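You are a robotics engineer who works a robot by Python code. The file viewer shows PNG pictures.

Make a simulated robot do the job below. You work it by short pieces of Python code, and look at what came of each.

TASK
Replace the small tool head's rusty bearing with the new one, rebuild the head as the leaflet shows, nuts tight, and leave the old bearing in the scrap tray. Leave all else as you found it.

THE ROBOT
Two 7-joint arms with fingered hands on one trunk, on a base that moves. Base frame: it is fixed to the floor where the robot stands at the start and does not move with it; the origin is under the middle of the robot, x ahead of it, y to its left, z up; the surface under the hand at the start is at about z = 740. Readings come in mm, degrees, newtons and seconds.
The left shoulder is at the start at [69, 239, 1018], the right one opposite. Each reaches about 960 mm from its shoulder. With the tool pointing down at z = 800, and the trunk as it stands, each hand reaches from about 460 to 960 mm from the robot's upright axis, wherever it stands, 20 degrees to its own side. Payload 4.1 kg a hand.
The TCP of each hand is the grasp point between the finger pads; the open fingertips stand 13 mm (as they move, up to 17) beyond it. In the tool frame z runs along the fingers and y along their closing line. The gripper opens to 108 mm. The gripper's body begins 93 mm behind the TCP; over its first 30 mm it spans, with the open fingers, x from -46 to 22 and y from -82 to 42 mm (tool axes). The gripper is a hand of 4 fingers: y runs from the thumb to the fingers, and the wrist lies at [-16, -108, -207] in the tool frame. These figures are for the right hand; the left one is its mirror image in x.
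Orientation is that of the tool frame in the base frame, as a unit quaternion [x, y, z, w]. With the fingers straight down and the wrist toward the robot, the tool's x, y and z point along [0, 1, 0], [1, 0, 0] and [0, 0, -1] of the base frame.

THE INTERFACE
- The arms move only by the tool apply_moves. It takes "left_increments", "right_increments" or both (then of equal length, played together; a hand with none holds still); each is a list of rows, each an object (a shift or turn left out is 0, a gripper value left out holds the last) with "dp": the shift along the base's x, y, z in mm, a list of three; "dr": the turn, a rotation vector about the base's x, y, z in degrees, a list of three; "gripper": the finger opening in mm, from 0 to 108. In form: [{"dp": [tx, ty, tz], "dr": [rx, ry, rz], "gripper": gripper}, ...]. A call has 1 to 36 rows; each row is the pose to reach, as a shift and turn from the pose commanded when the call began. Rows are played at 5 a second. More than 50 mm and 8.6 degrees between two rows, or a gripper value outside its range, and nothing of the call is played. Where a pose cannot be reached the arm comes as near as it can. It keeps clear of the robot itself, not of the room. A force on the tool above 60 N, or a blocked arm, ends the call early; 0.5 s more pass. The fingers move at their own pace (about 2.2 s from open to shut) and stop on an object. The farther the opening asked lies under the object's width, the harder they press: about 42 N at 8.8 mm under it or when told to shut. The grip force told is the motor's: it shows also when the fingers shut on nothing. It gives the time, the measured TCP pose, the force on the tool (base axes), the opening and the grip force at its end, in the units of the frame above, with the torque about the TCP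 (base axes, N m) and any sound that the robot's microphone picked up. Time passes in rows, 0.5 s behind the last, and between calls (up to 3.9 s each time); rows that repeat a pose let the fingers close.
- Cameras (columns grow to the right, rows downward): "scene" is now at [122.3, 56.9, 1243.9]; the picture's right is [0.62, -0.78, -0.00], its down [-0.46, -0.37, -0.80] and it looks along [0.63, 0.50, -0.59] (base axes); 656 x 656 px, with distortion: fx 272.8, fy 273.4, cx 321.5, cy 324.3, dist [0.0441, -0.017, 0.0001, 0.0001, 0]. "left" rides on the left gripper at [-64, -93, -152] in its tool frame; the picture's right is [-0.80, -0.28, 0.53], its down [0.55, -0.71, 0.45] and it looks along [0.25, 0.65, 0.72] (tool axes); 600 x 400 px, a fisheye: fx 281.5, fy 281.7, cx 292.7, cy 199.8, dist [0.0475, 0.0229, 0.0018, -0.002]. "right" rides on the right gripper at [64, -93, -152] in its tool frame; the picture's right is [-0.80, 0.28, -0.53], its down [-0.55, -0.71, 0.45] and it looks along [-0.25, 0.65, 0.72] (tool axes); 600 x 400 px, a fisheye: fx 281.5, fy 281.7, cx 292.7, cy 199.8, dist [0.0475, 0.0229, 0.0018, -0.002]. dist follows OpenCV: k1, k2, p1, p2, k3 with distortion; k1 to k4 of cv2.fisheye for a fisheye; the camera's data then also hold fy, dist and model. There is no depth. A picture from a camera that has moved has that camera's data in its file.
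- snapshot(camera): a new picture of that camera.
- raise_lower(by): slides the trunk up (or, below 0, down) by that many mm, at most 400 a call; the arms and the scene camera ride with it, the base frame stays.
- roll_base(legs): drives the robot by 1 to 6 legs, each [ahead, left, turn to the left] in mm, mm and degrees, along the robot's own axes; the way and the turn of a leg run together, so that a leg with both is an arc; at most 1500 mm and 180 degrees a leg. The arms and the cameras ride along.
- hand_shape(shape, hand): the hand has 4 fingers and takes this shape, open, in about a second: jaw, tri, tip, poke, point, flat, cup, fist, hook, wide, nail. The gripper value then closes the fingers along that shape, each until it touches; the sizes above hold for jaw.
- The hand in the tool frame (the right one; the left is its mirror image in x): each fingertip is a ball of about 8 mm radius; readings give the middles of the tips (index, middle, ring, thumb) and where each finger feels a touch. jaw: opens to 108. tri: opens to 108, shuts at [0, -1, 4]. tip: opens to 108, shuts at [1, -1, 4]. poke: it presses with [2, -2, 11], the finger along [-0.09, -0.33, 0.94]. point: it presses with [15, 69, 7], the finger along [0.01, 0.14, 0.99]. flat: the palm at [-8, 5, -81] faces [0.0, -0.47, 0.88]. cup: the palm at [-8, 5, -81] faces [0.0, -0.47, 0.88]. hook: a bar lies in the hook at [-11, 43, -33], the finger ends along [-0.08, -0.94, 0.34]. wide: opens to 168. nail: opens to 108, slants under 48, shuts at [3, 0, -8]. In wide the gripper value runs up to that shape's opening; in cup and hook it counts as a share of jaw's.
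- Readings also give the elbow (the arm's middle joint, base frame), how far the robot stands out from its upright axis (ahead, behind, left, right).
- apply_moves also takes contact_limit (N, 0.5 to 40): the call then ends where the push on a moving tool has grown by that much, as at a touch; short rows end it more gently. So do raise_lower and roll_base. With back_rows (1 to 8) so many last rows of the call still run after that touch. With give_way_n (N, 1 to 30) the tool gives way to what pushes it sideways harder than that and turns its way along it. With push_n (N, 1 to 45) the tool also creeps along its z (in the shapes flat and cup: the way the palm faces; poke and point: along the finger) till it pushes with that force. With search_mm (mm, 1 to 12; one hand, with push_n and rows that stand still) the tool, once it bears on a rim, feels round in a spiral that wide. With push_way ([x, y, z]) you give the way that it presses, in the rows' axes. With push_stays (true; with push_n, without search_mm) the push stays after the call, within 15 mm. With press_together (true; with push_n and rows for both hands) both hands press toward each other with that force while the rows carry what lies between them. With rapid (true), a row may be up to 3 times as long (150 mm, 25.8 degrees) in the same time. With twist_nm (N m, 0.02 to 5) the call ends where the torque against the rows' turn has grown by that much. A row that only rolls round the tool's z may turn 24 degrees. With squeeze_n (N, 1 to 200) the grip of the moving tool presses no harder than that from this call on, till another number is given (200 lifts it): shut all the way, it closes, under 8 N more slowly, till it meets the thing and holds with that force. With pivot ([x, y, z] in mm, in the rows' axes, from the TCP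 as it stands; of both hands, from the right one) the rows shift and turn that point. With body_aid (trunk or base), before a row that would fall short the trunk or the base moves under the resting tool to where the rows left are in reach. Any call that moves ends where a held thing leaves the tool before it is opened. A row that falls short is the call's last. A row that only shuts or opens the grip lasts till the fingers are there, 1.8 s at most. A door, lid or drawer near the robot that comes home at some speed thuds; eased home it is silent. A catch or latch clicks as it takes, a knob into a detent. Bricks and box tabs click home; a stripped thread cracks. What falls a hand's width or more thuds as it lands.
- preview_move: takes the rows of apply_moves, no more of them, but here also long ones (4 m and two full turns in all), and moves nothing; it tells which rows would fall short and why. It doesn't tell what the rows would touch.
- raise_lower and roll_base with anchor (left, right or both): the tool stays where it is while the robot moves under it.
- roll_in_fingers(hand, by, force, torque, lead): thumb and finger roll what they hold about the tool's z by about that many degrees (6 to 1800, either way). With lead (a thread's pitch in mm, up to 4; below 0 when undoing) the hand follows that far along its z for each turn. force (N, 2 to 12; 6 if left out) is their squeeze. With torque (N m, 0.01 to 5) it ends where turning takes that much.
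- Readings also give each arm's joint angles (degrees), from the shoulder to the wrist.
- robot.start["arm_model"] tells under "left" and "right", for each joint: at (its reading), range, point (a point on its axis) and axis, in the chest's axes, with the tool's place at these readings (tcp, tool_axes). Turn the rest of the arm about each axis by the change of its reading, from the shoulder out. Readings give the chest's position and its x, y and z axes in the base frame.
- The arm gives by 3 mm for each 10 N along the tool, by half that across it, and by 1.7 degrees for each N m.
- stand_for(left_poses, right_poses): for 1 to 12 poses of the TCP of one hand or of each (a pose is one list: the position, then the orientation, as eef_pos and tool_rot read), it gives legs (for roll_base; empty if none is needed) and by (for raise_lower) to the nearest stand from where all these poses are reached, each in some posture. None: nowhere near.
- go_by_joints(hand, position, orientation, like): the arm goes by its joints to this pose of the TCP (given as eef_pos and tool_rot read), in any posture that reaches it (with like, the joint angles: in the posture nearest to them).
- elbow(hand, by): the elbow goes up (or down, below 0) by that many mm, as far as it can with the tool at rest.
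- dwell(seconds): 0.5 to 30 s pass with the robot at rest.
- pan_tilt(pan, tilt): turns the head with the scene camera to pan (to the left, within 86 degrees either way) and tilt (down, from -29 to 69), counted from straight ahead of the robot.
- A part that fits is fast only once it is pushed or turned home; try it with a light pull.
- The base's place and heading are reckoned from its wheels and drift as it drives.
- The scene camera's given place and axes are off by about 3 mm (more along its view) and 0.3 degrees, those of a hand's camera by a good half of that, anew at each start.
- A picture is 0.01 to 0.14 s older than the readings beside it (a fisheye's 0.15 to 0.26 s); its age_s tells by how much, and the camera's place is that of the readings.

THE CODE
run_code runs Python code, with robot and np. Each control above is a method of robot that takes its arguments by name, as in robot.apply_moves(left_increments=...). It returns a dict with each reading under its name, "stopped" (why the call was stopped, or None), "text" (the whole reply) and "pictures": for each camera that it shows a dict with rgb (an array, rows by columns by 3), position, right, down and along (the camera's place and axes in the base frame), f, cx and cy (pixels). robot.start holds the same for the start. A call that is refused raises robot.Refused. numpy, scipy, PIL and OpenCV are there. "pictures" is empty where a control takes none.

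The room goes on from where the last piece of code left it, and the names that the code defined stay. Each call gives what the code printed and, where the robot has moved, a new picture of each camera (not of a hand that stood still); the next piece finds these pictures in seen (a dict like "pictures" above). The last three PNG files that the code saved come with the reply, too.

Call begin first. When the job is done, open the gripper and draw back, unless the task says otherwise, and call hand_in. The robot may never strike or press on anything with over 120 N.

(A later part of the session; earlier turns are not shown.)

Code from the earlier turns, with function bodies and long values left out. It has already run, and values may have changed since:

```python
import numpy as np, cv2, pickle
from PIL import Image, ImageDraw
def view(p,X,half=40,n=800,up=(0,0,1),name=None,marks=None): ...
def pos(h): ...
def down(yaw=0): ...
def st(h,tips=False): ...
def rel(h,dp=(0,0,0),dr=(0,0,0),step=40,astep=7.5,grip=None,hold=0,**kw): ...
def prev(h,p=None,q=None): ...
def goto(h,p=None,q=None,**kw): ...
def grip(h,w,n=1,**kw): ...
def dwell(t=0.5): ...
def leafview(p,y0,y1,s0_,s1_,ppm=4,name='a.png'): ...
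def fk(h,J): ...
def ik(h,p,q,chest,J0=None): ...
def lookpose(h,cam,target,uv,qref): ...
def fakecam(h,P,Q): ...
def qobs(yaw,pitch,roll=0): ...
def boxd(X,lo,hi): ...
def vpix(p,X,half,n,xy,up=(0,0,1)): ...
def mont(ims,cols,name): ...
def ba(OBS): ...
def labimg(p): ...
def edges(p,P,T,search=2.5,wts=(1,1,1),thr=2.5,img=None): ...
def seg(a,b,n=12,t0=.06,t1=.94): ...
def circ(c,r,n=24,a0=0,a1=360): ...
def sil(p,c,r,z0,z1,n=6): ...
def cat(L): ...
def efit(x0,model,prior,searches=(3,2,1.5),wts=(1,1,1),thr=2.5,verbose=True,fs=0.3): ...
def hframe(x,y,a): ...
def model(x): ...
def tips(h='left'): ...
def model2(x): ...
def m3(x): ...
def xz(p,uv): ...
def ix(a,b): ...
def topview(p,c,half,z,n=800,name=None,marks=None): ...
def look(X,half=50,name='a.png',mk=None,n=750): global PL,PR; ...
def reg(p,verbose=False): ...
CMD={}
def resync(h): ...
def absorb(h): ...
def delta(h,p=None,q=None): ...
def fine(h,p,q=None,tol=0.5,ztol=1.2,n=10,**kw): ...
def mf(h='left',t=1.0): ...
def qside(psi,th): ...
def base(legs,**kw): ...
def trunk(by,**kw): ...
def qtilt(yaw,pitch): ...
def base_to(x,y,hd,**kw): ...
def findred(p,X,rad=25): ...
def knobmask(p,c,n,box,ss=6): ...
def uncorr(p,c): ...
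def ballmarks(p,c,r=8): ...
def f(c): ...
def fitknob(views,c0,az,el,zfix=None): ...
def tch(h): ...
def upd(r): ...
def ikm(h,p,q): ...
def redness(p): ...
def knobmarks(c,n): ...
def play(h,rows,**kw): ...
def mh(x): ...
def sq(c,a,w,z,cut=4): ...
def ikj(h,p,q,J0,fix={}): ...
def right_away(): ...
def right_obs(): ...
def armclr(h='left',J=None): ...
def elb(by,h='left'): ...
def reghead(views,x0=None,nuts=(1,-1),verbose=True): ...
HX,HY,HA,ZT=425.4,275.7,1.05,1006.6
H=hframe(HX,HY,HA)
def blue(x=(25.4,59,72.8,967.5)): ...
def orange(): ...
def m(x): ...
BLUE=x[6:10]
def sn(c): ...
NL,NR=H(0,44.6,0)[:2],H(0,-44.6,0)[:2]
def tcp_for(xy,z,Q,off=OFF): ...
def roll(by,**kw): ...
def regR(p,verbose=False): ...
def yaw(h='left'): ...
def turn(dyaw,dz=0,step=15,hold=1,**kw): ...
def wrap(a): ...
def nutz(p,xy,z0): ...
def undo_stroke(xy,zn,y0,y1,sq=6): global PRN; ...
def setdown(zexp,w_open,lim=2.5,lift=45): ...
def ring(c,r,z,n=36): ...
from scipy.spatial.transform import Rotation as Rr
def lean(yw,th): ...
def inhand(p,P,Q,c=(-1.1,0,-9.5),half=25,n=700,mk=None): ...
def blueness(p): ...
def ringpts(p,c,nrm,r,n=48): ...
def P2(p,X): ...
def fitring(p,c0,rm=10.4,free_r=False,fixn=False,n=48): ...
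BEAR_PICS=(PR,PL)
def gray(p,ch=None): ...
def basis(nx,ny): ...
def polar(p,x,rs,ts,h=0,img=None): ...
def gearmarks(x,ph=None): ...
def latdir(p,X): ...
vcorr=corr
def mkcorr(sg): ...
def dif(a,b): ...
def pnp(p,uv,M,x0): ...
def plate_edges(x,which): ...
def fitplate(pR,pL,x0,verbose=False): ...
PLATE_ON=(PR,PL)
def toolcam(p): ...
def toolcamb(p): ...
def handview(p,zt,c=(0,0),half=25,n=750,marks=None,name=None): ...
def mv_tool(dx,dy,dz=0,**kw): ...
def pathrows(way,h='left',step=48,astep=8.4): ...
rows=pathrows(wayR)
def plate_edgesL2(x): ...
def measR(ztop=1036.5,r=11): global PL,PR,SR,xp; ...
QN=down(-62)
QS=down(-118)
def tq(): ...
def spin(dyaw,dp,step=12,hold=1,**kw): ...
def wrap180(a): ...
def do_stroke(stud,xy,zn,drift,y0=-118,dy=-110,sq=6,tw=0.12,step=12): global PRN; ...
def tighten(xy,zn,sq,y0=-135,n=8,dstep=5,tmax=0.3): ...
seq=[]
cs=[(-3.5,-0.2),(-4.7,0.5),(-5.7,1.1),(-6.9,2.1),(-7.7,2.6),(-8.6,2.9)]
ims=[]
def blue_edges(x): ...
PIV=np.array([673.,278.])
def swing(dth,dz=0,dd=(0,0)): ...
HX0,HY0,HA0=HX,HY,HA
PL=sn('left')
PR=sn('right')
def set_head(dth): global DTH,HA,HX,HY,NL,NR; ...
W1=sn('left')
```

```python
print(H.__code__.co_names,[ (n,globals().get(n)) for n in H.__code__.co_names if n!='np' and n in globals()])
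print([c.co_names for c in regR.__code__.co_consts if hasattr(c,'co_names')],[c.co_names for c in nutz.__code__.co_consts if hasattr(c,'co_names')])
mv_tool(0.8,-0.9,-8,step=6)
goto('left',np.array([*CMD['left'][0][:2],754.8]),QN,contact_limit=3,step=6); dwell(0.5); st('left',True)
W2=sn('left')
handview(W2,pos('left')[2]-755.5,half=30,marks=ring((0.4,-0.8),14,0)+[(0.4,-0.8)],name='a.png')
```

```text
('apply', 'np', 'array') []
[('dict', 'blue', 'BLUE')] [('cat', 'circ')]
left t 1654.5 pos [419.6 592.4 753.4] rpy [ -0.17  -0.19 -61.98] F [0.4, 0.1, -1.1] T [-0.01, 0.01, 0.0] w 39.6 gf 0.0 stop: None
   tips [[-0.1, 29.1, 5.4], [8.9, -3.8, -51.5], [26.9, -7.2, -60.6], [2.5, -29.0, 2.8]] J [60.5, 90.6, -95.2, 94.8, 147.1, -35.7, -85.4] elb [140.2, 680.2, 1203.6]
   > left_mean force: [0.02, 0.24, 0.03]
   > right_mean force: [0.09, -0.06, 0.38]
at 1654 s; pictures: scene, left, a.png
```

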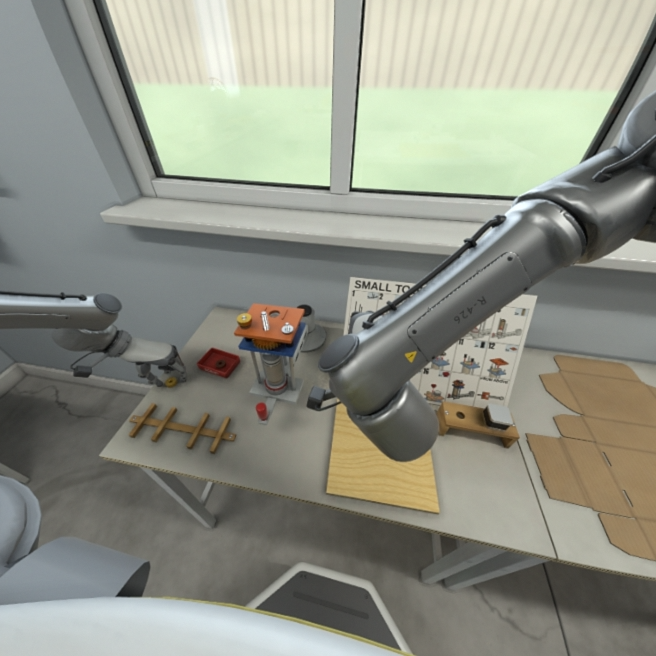

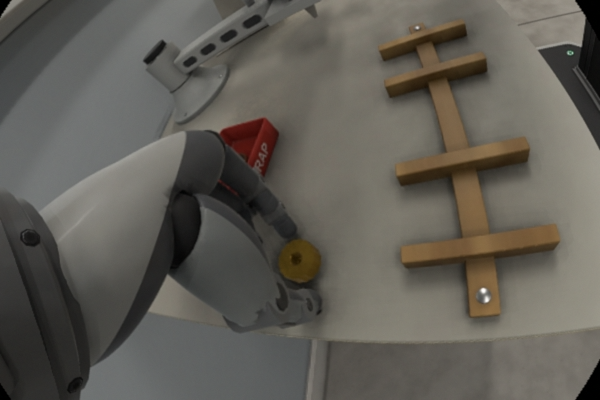

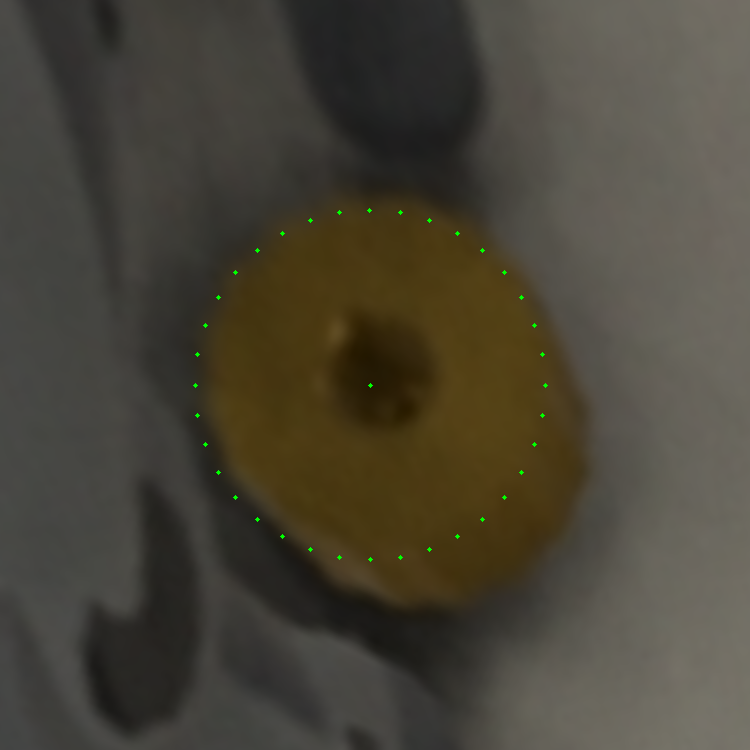

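```python
import inspect
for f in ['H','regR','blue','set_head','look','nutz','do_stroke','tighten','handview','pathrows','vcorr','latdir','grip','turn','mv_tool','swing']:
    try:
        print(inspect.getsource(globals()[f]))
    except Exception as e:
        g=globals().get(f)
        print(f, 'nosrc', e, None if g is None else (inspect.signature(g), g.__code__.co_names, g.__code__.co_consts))
print(HX,HY,HA)
st('left')
```

```text
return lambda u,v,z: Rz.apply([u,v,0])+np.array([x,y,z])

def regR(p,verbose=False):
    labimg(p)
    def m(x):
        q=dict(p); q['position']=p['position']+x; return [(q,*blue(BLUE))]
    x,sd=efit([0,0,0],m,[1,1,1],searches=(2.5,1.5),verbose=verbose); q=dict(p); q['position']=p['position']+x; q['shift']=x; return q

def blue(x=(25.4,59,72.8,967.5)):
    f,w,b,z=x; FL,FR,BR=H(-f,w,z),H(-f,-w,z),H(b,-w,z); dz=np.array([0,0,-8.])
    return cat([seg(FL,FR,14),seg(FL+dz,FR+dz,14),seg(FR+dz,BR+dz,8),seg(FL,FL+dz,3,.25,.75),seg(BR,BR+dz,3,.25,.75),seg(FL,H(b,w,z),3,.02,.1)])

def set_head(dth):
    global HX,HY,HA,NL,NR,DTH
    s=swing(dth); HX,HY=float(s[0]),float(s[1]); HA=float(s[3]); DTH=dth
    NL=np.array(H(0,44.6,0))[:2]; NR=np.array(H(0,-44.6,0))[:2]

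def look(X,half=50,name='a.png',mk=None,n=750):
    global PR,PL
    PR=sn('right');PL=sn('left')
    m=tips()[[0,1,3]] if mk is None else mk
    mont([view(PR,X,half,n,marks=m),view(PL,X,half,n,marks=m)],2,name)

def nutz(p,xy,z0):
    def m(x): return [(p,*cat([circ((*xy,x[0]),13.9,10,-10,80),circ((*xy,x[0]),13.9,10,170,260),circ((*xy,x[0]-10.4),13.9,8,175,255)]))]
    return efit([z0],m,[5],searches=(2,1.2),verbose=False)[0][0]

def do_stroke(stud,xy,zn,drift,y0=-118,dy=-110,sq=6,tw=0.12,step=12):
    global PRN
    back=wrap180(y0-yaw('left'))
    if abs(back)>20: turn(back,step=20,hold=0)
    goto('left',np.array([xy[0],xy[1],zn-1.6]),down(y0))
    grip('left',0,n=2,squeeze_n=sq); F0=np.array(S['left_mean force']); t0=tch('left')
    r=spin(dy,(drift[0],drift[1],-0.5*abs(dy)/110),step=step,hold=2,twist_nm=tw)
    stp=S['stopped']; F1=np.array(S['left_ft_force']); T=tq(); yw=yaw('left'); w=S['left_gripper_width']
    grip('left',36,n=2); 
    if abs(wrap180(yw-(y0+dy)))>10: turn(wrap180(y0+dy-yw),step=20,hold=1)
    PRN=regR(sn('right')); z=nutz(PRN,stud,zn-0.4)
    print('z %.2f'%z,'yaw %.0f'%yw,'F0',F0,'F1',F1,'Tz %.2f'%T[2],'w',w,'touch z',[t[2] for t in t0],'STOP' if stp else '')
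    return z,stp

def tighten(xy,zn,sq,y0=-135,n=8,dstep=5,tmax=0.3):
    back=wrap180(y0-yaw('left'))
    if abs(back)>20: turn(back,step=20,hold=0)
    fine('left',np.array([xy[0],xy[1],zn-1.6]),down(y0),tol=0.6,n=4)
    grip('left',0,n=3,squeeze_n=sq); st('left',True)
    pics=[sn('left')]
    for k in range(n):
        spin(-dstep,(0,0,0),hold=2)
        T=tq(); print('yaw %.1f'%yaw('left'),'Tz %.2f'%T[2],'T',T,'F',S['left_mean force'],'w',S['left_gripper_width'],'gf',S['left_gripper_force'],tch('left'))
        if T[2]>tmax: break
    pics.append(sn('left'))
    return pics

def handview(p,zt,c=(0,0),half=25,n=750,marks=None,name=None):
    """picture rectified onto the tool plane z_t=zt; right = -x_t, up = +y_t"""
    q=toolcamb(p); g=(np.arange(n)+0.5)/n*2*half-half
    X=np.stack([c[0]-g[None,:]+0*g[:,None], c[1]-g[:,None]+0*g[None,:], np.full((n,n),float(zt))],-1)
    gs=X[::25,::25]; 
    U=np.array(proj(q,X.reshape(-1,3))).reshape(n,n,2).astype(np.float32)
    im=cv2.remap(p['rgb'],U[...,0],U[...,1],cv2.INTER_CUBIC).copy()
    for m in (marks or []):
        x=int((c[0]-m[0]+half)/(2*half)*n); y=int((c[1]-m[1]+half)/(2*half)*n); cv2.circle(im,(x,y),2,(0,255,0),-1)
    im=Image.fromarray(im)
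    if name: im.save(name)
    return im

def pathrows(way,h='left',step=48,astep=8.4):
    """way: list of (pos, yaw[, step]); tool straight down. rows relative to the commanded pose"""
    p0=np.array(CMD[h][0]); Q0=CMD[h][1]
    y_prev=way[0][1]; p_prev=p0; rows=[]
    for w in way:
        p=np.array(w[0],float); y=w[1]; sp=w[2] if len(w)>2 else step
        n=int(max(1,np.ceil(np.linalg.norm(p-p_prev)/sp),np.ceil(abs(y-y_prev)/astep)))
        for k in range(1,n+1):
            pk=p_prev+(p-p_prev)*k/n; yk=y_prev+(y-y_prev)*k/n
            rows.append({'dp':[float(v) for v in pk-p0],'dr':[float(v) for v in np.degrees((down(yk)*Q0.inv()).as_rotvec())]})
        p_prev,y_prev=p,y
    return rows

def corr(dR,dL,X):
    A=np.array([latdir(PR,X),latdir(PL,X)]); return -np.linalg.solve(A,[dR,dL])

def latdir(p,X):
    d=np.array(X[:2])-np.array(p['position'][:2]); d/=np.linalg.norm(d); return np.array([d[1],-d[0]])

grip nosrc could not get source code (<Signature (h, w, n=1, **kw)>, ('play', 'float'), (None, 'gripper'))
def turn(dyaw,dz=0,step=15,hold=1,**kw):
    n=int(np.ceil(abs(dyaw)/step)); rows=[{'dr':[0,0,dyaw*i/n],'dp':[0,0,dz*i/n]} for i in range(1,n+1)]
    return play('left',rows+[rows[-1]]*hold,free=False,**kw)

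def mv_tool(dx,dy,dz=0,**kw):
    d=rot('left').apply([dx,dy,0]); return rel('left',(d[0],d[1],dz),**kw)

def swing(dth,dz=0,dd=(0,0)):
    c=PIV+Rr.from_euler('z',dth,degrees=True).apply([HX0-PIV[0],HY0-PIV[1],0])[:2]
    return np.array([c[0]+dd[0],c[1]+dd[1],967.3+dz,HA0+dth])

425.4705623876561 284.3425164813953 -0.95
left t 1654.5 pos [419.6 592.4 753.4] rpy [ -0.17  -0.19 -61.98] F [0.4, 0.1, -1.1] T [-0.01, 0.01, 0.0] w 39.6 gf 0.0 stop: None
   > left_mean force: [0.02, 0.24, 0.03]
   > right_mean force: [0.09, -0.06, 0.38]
at 1654 s; pictures: none, as the robot has not moved
```

```python
print(H.__closure__, [c.cell_contents for c in H.__closure__])
print(H.__qualname__)
def H(u,v,z):
    return Rr.from_euler('z',HA,degrees=True).apply([u,v,0])+np.array([HX,HY,z])
set_head(-2.0)
print(NL,NR,H(45.5,0,1006))
p=sn('right'); q=regR(p,verbose=True); print(q['shift'])
print(nutz(q,NL,1026.5))
pl=sn('left')
a=view(q,np.array([HX+10,HY,1015]),75,750,marks=[np.array([*NL,1030]),np.array([*NR,1030]),np.array([HX,HY,1048]),H(45.5,0,1006.6)])
b=handview(pl,-1.5,half=30,marks=[(0.4,-0.8)])
mont([a,b],2,'a.png')
```

```text
(<cell at 0x7fb615c0cdf0: scipy.spatial.transform._rotation.Rotation object at 0x7fb615c485d0>, <cell at 0x7fb615c40250: float object at 0x7fb615ff2ed0>, <cell at 0x7fb615c0ffd0: float object at 0x7fb615ff3fb0>) [Rotation.from_matrix(array([[ 1.  , -0.02,  0.  ],
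                            [ 0.02,  1.  ,  0.  ],
                            [ 0.  ,  0.  ,  1.  ]])), 425.4, 275.7]
hframe.<locals>.<lambda>
[426.21 328.94] [424.73 239.75] [ 470.96  283.59 1006.  ]
n/med res [(21, 0.5)]
[-1.48 -0.98  0.1 ]
1026.8640762176656
at 1654 s; pictures: a.png
```

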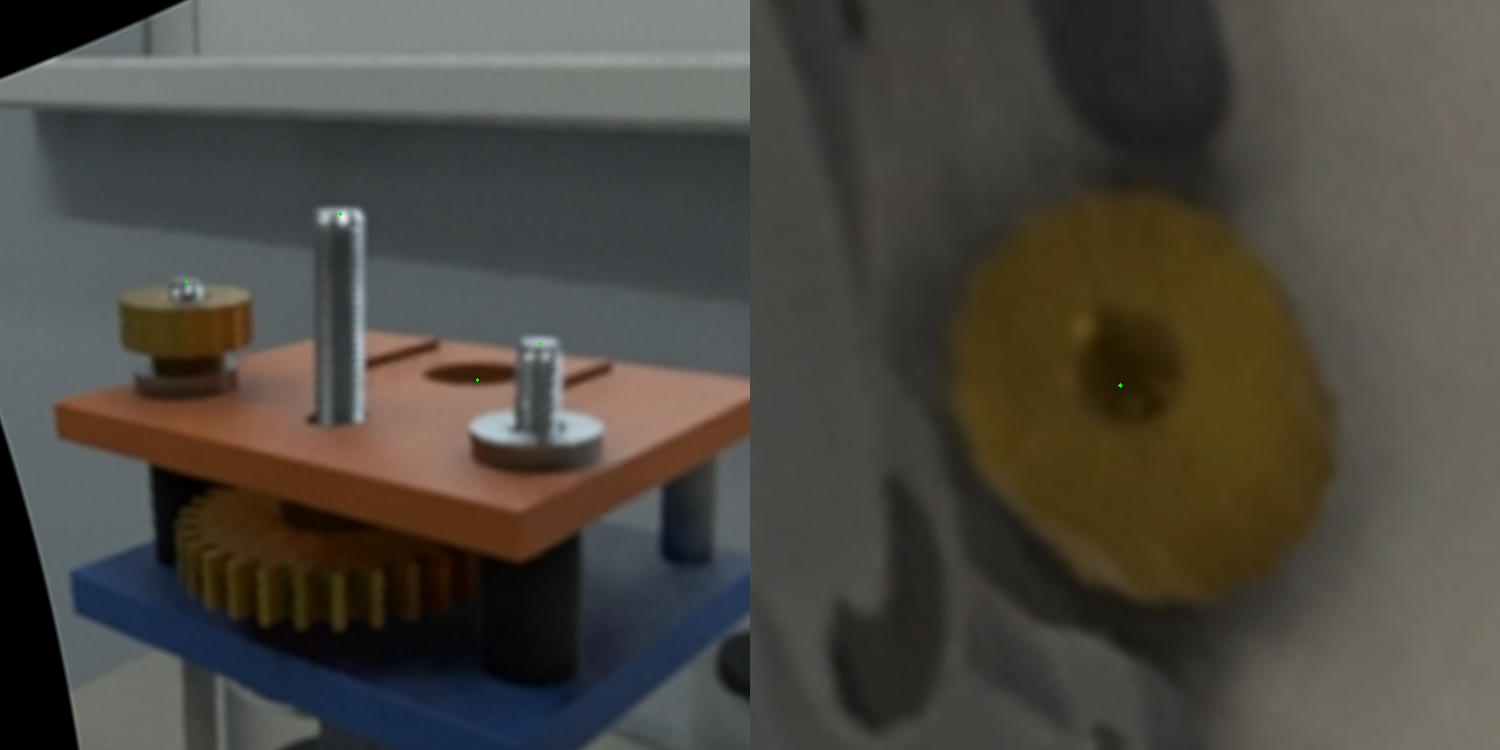

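```python
mv_tool(-0.8,1.0)
grip('left',32,n=1); grip('left',0,n=3,squeeze_n=5); st('left',True)
p1=sn('left')
rel('left',(0,0,25)); st('left',True)
p2=sn('left')
mont([handview(p1,-1.5,half=30,marks=[(0.4,-0.8)]),handview(p2,-1.5,half=30,marks=[(0.4,-0.8)])],2,'a.png')
```

```text
left t 1657.3 pos [419.7 591.2 753.6] rpy [ -0.28  -0.17 -61.98] F [-0.3, 0.7, 0.2] T [0.02, 0.01, 0.01] w 27.7 gf 5.0 stop: None
   tips [[-0.7, 20.4, 2.6], [8.4, -4.2, -60.5], [26.7, -7.0, -68.4], [1.5, -18.5, 3.0]] J [60.5, 90.6, -95.3, 95.2, 146.9, -35.4, -85.2] elb [139.2, 682.1, 1205.3]
   > left_mean force: [-0.01, 0.33, -0.03]
   > left_touch: [[0.0, 15.4, 3.6], -, -, [0.3, -12.1, 3.0]]
   > right_mean force: [-0.12, 0.05, -0.23]
   > left joints allow a turn about the tool's z of: [150.0, -40.0]
left t 1658.0 pos [419.1 588.3 778.3] rpy [ -0.14  -0.08 -61.98] F [0.5, 0.3, -0.2] T [0.04, 0.02, 0.0] w 27.2 gf 5.1 stop: None
   tips [[-0.9, 20.2, 3.4], [9.5, -2.6, -60.8], [27.1, -6.6, -69.0], [1.5, -18.5, 3.0]] J [62.8, 93.3, -95.2, 98.1, 144.7, -36.4, -81.8] elb [127.7, 683.8, 1218.5]
   > left_touch: [[0.7, 15.1, 3.7], -, -, [-0.2, -12.3, 3.3]]
   > left joints allow a turn about the tool's z of: [150.0, -20.0]
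at 1658 s; pictures: scene, left, a.png
```

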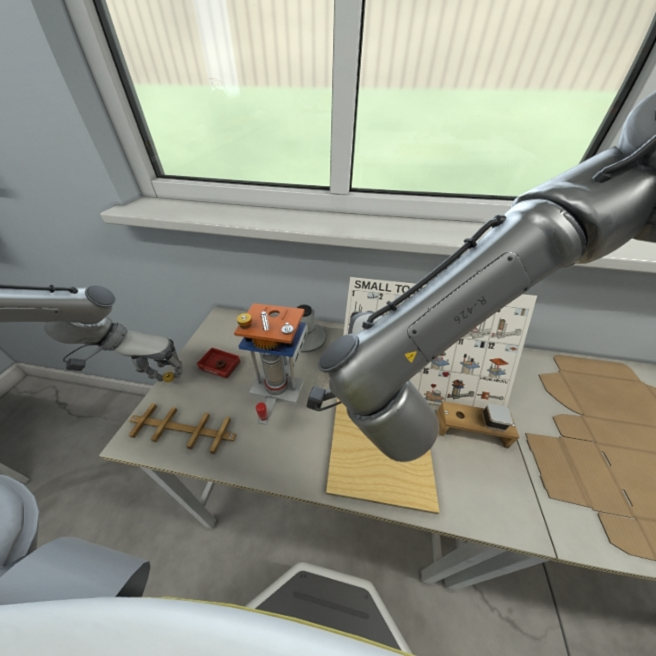

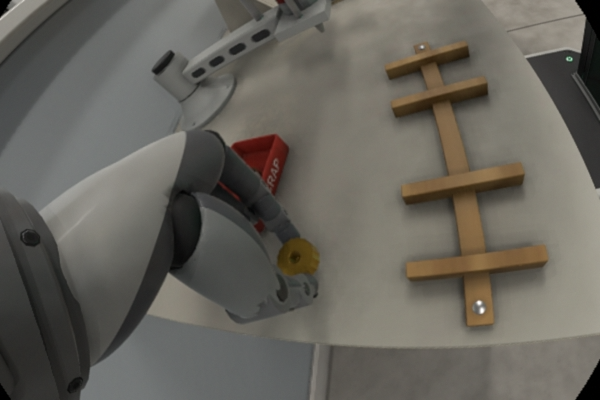

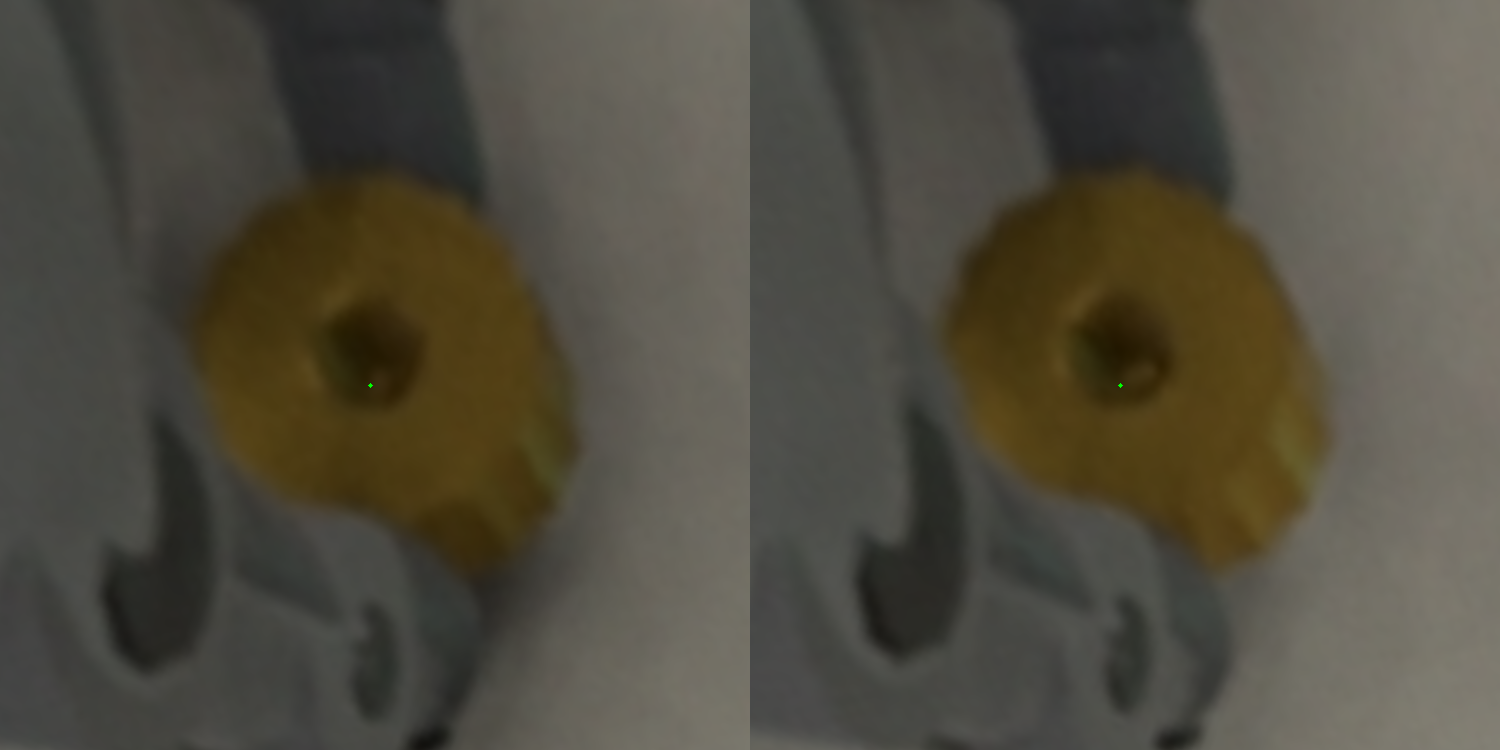

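```python
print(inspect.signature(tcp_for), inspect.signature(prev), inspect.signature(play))
off=np.array([0.3,1.6,0])
tg=np.array([NR[0],NR[1],0])-QS.apply(off); print(tg)
way=[((419,588,778),-62),((420,590,830),-62),((425,470,990),-95),((425,400,1085),-112),((tg[0],tg[1],1085),-118)]
rows=pathrows(way); print(len(rows)); print(prev('left',rows))
```

```text
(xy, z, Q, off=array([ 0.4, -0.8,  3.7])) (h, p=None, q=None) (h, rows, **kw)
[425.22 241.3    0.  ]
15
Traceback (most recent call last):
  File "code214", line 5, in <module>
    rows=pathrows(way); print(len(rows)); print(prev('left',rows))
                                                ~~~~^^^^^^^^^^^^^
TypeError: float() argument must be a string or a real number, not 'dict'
at 1658 s; pictures: none, as the robot has not moved
```

```python
r=robot.preview_move(left_increments=rows); print(r['text'][:400])
if 'short' not in r['text'] or 'no row' in r['text'].lower():
    play('left',rows+[rows[-1]]); st('left',True)
```

```text
every row is in reach
left fingertips at the last pose, as now bent (base frame): [[416.0, 224.0, 1081.0], [435.0, 239.0, 1146.0], [452.0, 233.0, 1154.0], [436.0, 257.0, 1083.0]]
left t 1661.8 pos [ 425.   239.8 1086.4] rpy [   0.08    0.14 -117.77] F [-0.4, -0.1, 0.3] T [0.02, -0.02, 0.02] w 27.4 gf 5.0 stop: None
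   tips [[-1.0, 20.7, 3.8], [9.5, -2.6, -60.8], [27.1, -6.6, -69.0], [1.5, -18.5, 3.0]] J [100.3, 72.7, -78.3, 114.3, 143.5, -70.3, -60.4] elb [256.8, 580.9, 1316.4]
   > left_touch: [[-0.2, 15.5, 4.3], -, -, [-0.8, -12.4, 2.5]]
   > left joints allow a turn about the tool's z of: [140.0, -80.0]
at 1662 s; pictures: scene, left
```

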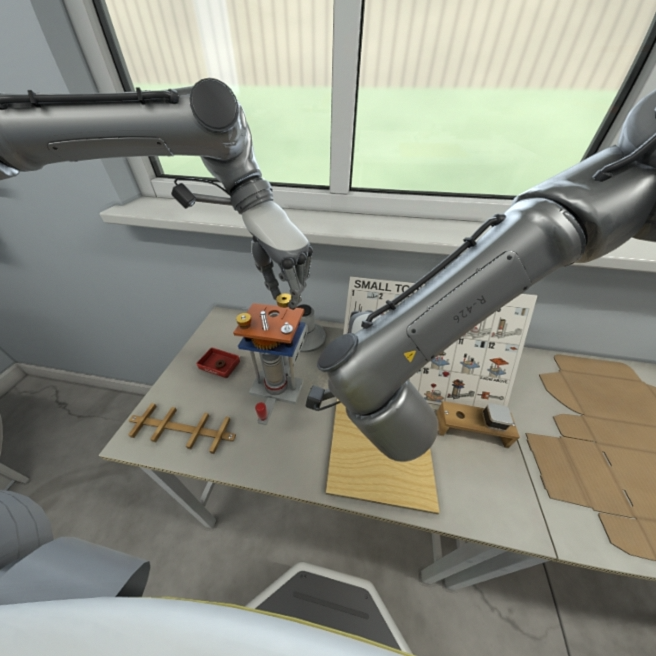

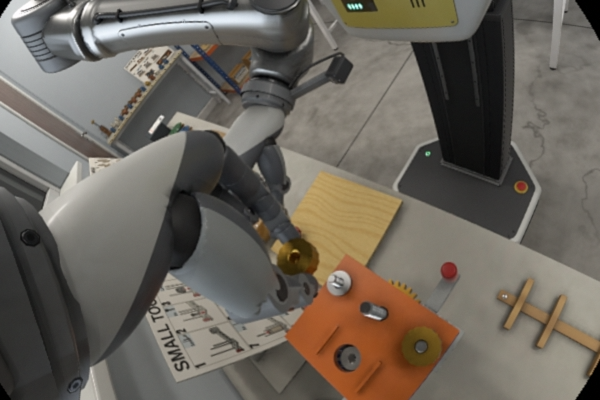

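```python
goto('left',np.array([tg[0],tg[1],1060]),QS); 
fine('left',np.array([tg[0],tg[1],1049.5]),QS,tol=0.6,n=3); st('left',True)
X=np.array([NR[0],NR[1],1032])
look(X,half=30,mk=[np.array([*NR,1030])])
print(latdir(PR,X),latdir(PL,X))
```

```text
left t 1664.8 pos [ 425.4  241.3 1049.2] rpy [   0.      0.   -118.24] F [0.7, -0.7, -0.2] T [0.03, -0.02, 0.01] w 27.4 gf 5.0 stop: None
   tips [[-1.0, 20.7, 3.8], [9.5, -2.6, -60.8], [27.1, -6.6, -69.0], [1.5, -18.5, 3.0]] J [97.6, 72.2, -80.4, 116.1, 141.0, -67.0, -62.3] elb [267.2, 582.3, 1301.4]
   > left_touch: [[-0.7, 15.2, 3.8], -, -, [-0.5, -11.3, 3.5]]
   > left joints allow a turn about the tool's z of: [150.0, -70.0]
[ 0.52 -0.86] [-0.99 -0.12]
at 1665 s; pictures: scene, left, a.png
```

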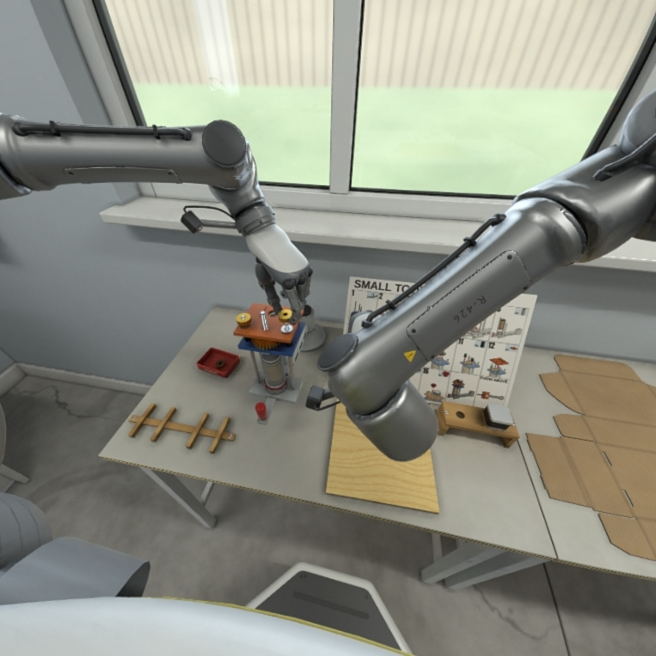

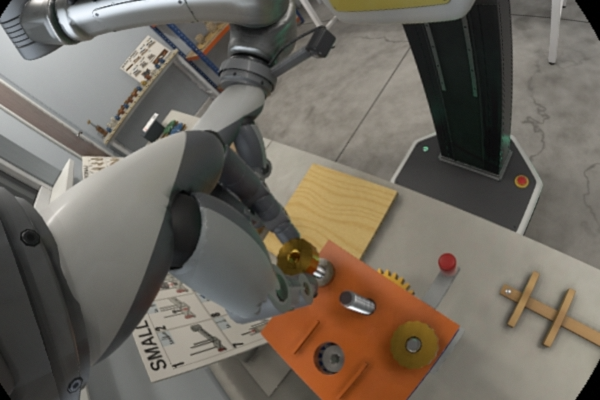

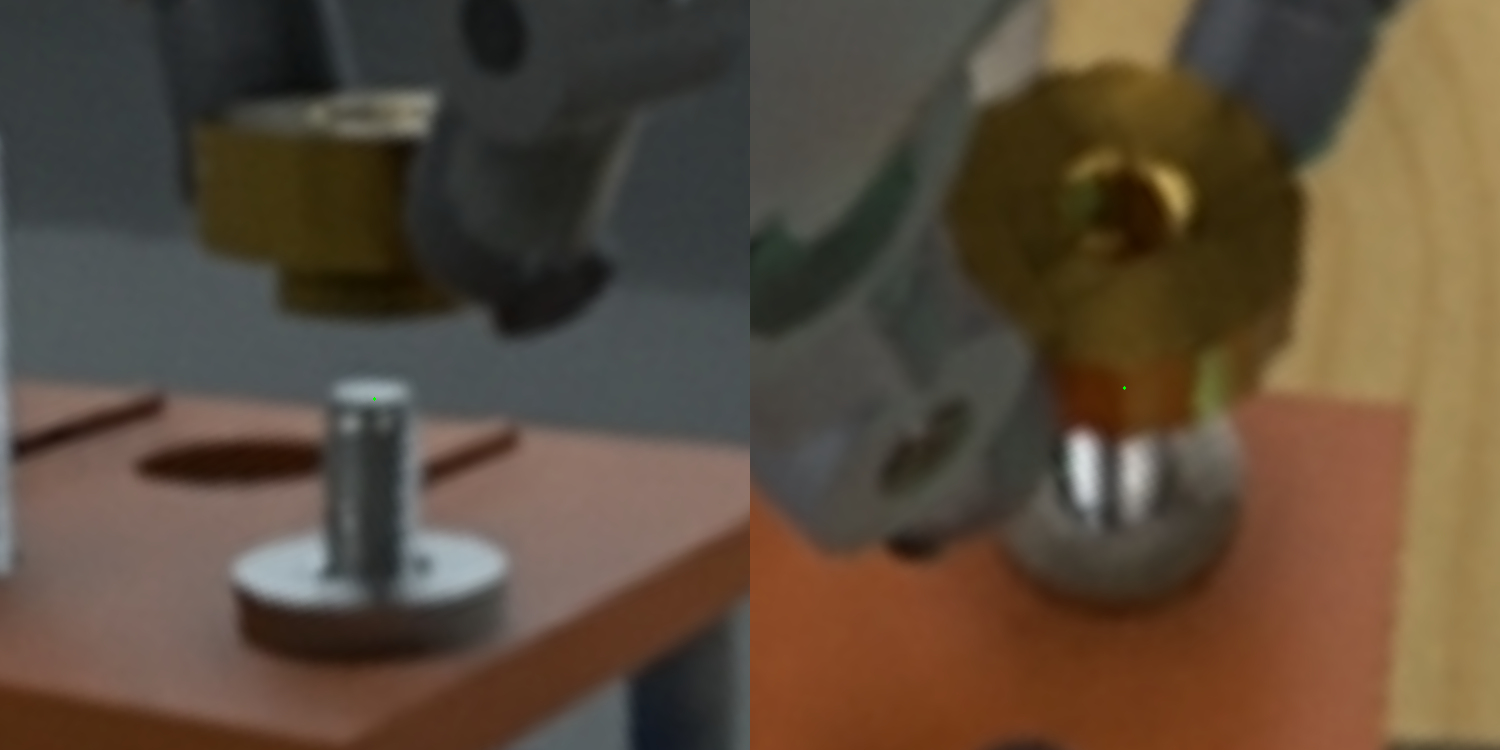

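```python
d=vcorr(0.3,1.3,X); print(d)
tg2=pos('left')[:2]+d
fine('left',np.array([tg2[0],tg2[1],1047.5]),QS,tol=0.4,n=4); st('left')
look(X,half=30,mk=[np.array([*NR,1030])])
```

```text
[1.18 1.06]
left t 1666.5 pos [ 426.9  242.1 1046.7] rpy [  -0.08   -0.14 -117.88] F [-0.5, -0.7, -1.4] T [-0.02, 0.01, 0.03] w 27.4 gf 4.9 stop: None
   > left_touch: [[-0.8, 13.8, 2.8], -, -, [0.1, -12.8, 2.6]]
   > left joints allow a turn about the tool's z of: [150.0, -70.0]
at 1667 s; pictures: scene, a.png
```

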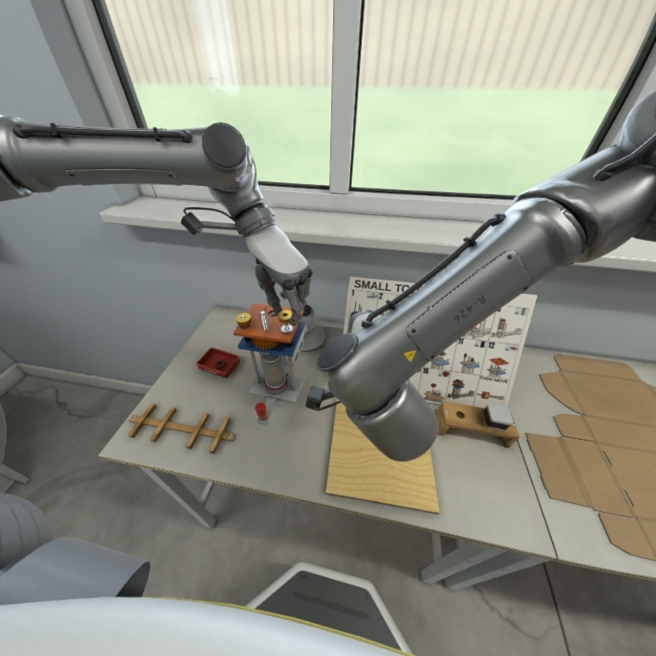

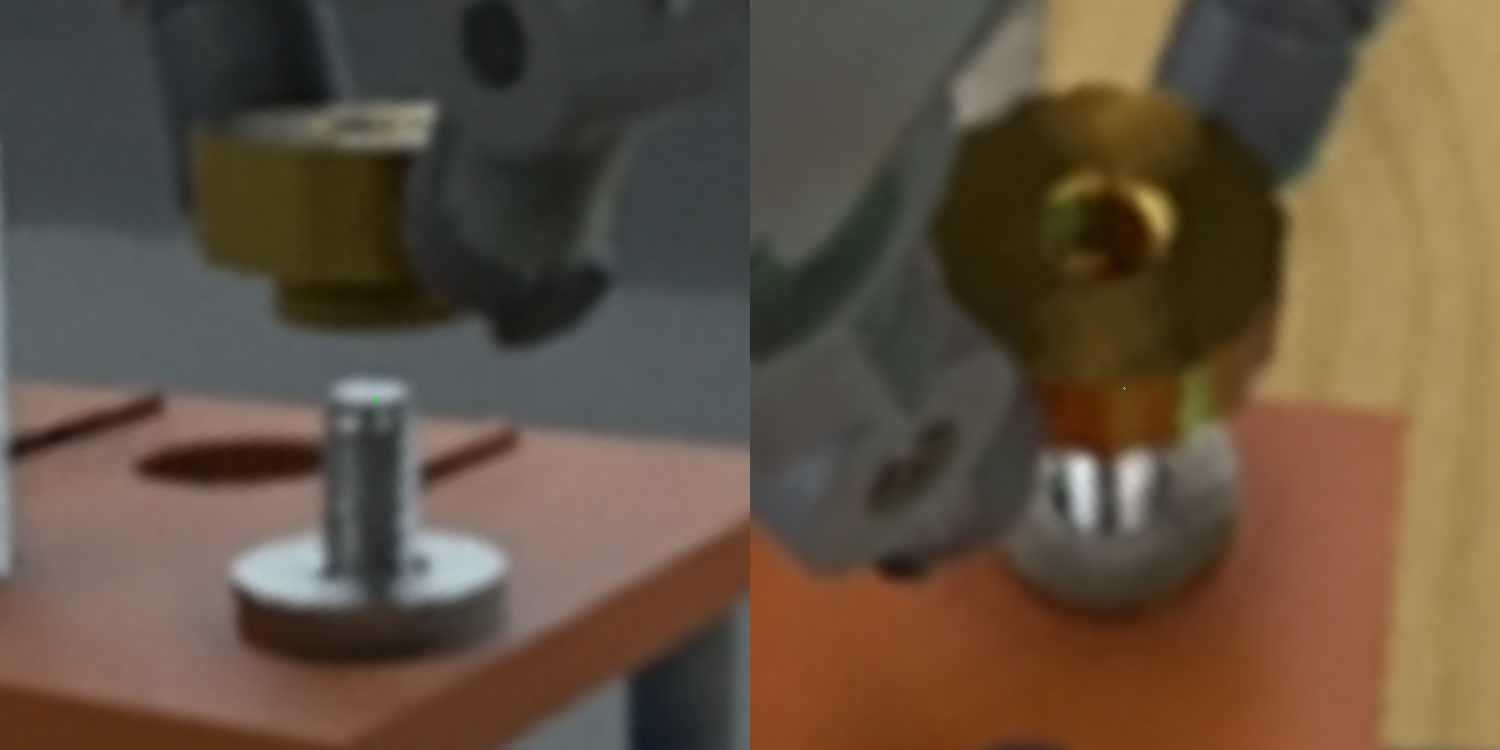

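```python
for k in range(6):
    rel('left',(0,0,-2)); F=mf()
    print(pos('left'),F,tch('left'))
    if F[2]>1.2 or np.hypot(F[0],F[1])>1.5: break
look(X,half=30,mk=[np.array([*NR,1030])])
```

```text
[ 426.2  242.1 1044.9] [-0.03  0.   -0.57] [[-0.7, 15.5, 3.7], [-0.2, -12.5, 2.8]]
[ 427.   242.1 1044. ] [ 0.1  -0.34 -0.54] [[0.2, 14.6, 3.7], [-0.7, -12.8, 3.1]]
[ 426.8  243.4 1041.6] [-0.29 -0.54 -0.09] [[0.0, 14.9, 3.9], [0.3, -11.9, 3.0]]
[ 426.5  242.5 1039.8] [-0.12 -1.35  2.17] [[-0.4, 15.9, 3.9], [0.5, -11.9, 2.8]]
at 1673 s; pictures: scene, left, a.png
```

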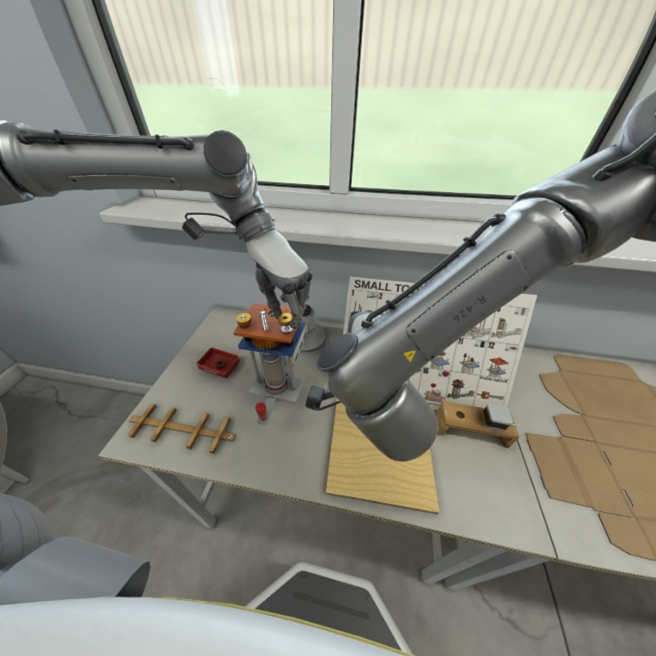

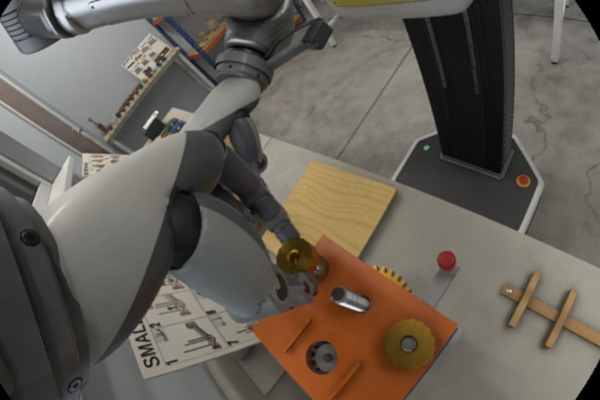

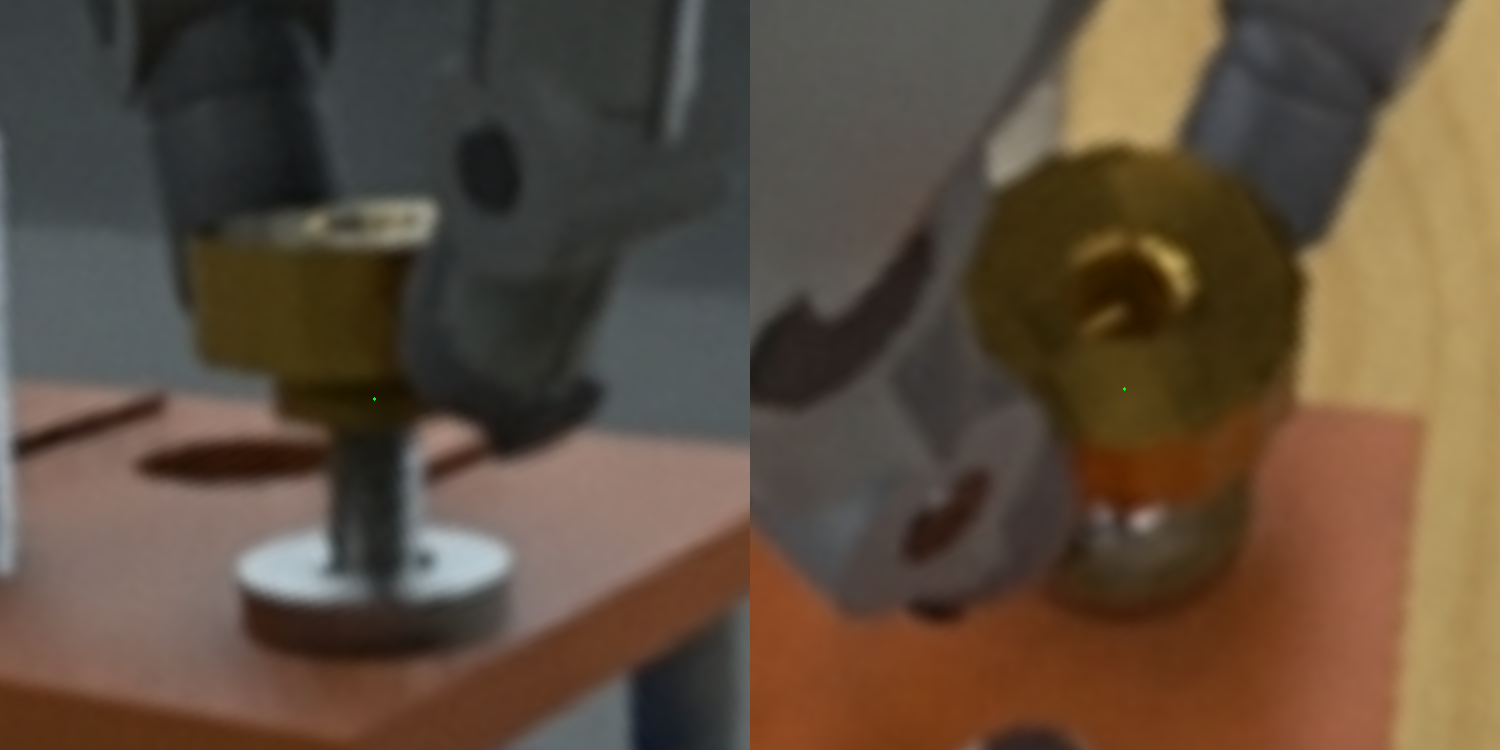

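```python
rel('left',(0,-0.9,0)); print(pos('left'),mf())
for k in range(6):
    rel('left',(0,0,-1.5)); F=mf()
    print(pos('left'),F,tch('left'))
    if F[2]>2.0 or np.hypot(F[0],F[1])>1.5: break
look(X,half=30,mk=[np.array([*NR,1030])])
```

```text
[ 426.5  241.2 1038.3] [-0.57 -0.97 -0.2 ]
[ 426.   241.1 1038.1] [-0.17 -0.11 -0.42] [[-0.2, 14.7, 3.6], [-0.2, -11.7, 2.5]]
[ 426.8  240.2 1037.1] [-0.66 -0.41 -0.58] [[-1.0, 14.5, 4.7], [0.3, -12.1, 2.8]]
[ 426.8  240.7 1035.2] [-0.66 -1.93  1.  ] [[0.4, 15.5, 4.4], [0.2, -11.0, 1.5]]
at 1679 s; pictures: scene, left, a.png
```

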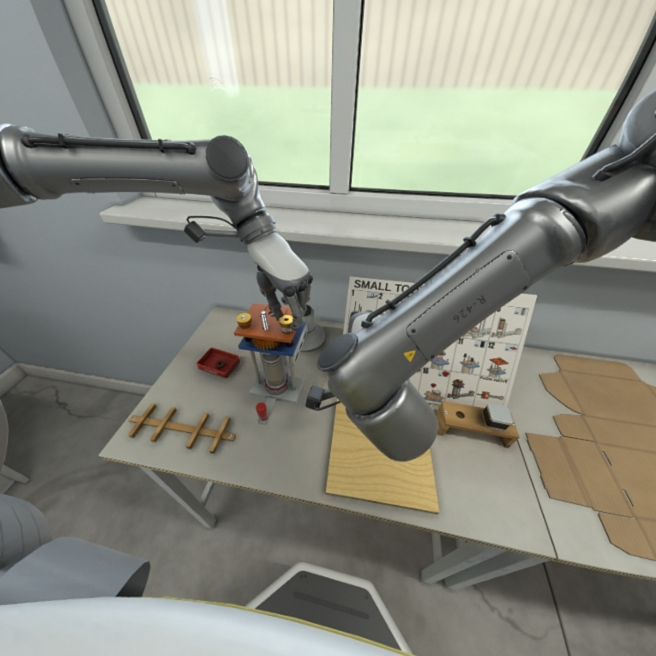

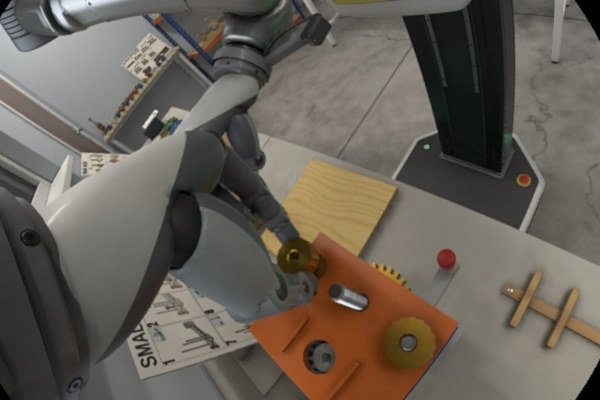

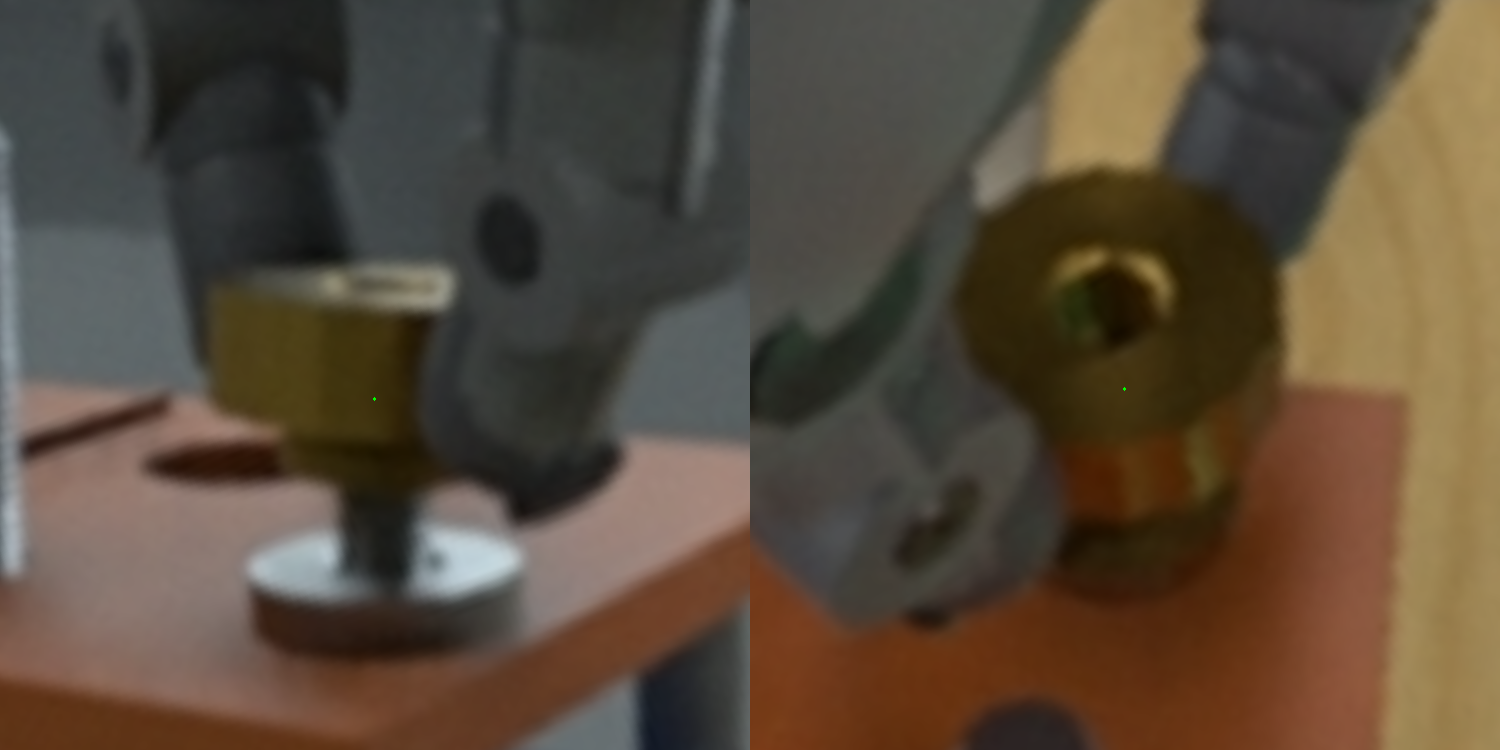

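```python
rel('left',(-0.3,-0.7,0)); print(pos('left'),mf())
for k in range(6):
    rel('left',(0,0,-1.2)); F=mf()
    print(pos('left'),F,tch('left'))
    if F[2]>2.0 or np.hypot(F[0],F[1])>1.8 or pos('left')[2]<1030.6: break
look(X,half=30,mk=[np.array([*NR,1030])])
q=regR(PR); print(q['shift'], nutz(q,NR,pos('left')[2]+1.5))
```

```text
[ 427.   241.3 1035.4] [-0.92 -0.71 -0.26]
[ 426.7  240.4 1033.8] [-0.78 -0.47 -0.39] [[0.3, 14.7, 4.4], [-0.2, -11.3, 3.4]]
[ 426.2  241.9 1032.8] [-0.79 -1.82  0.31] [[0.8, 16.3, 5.2], [0.1, -10.8, 3.1]]
[-0.36 -0.92 -1.49] 1033.6310037360936
at 1683 s; pictures: scene, left, a.png
```

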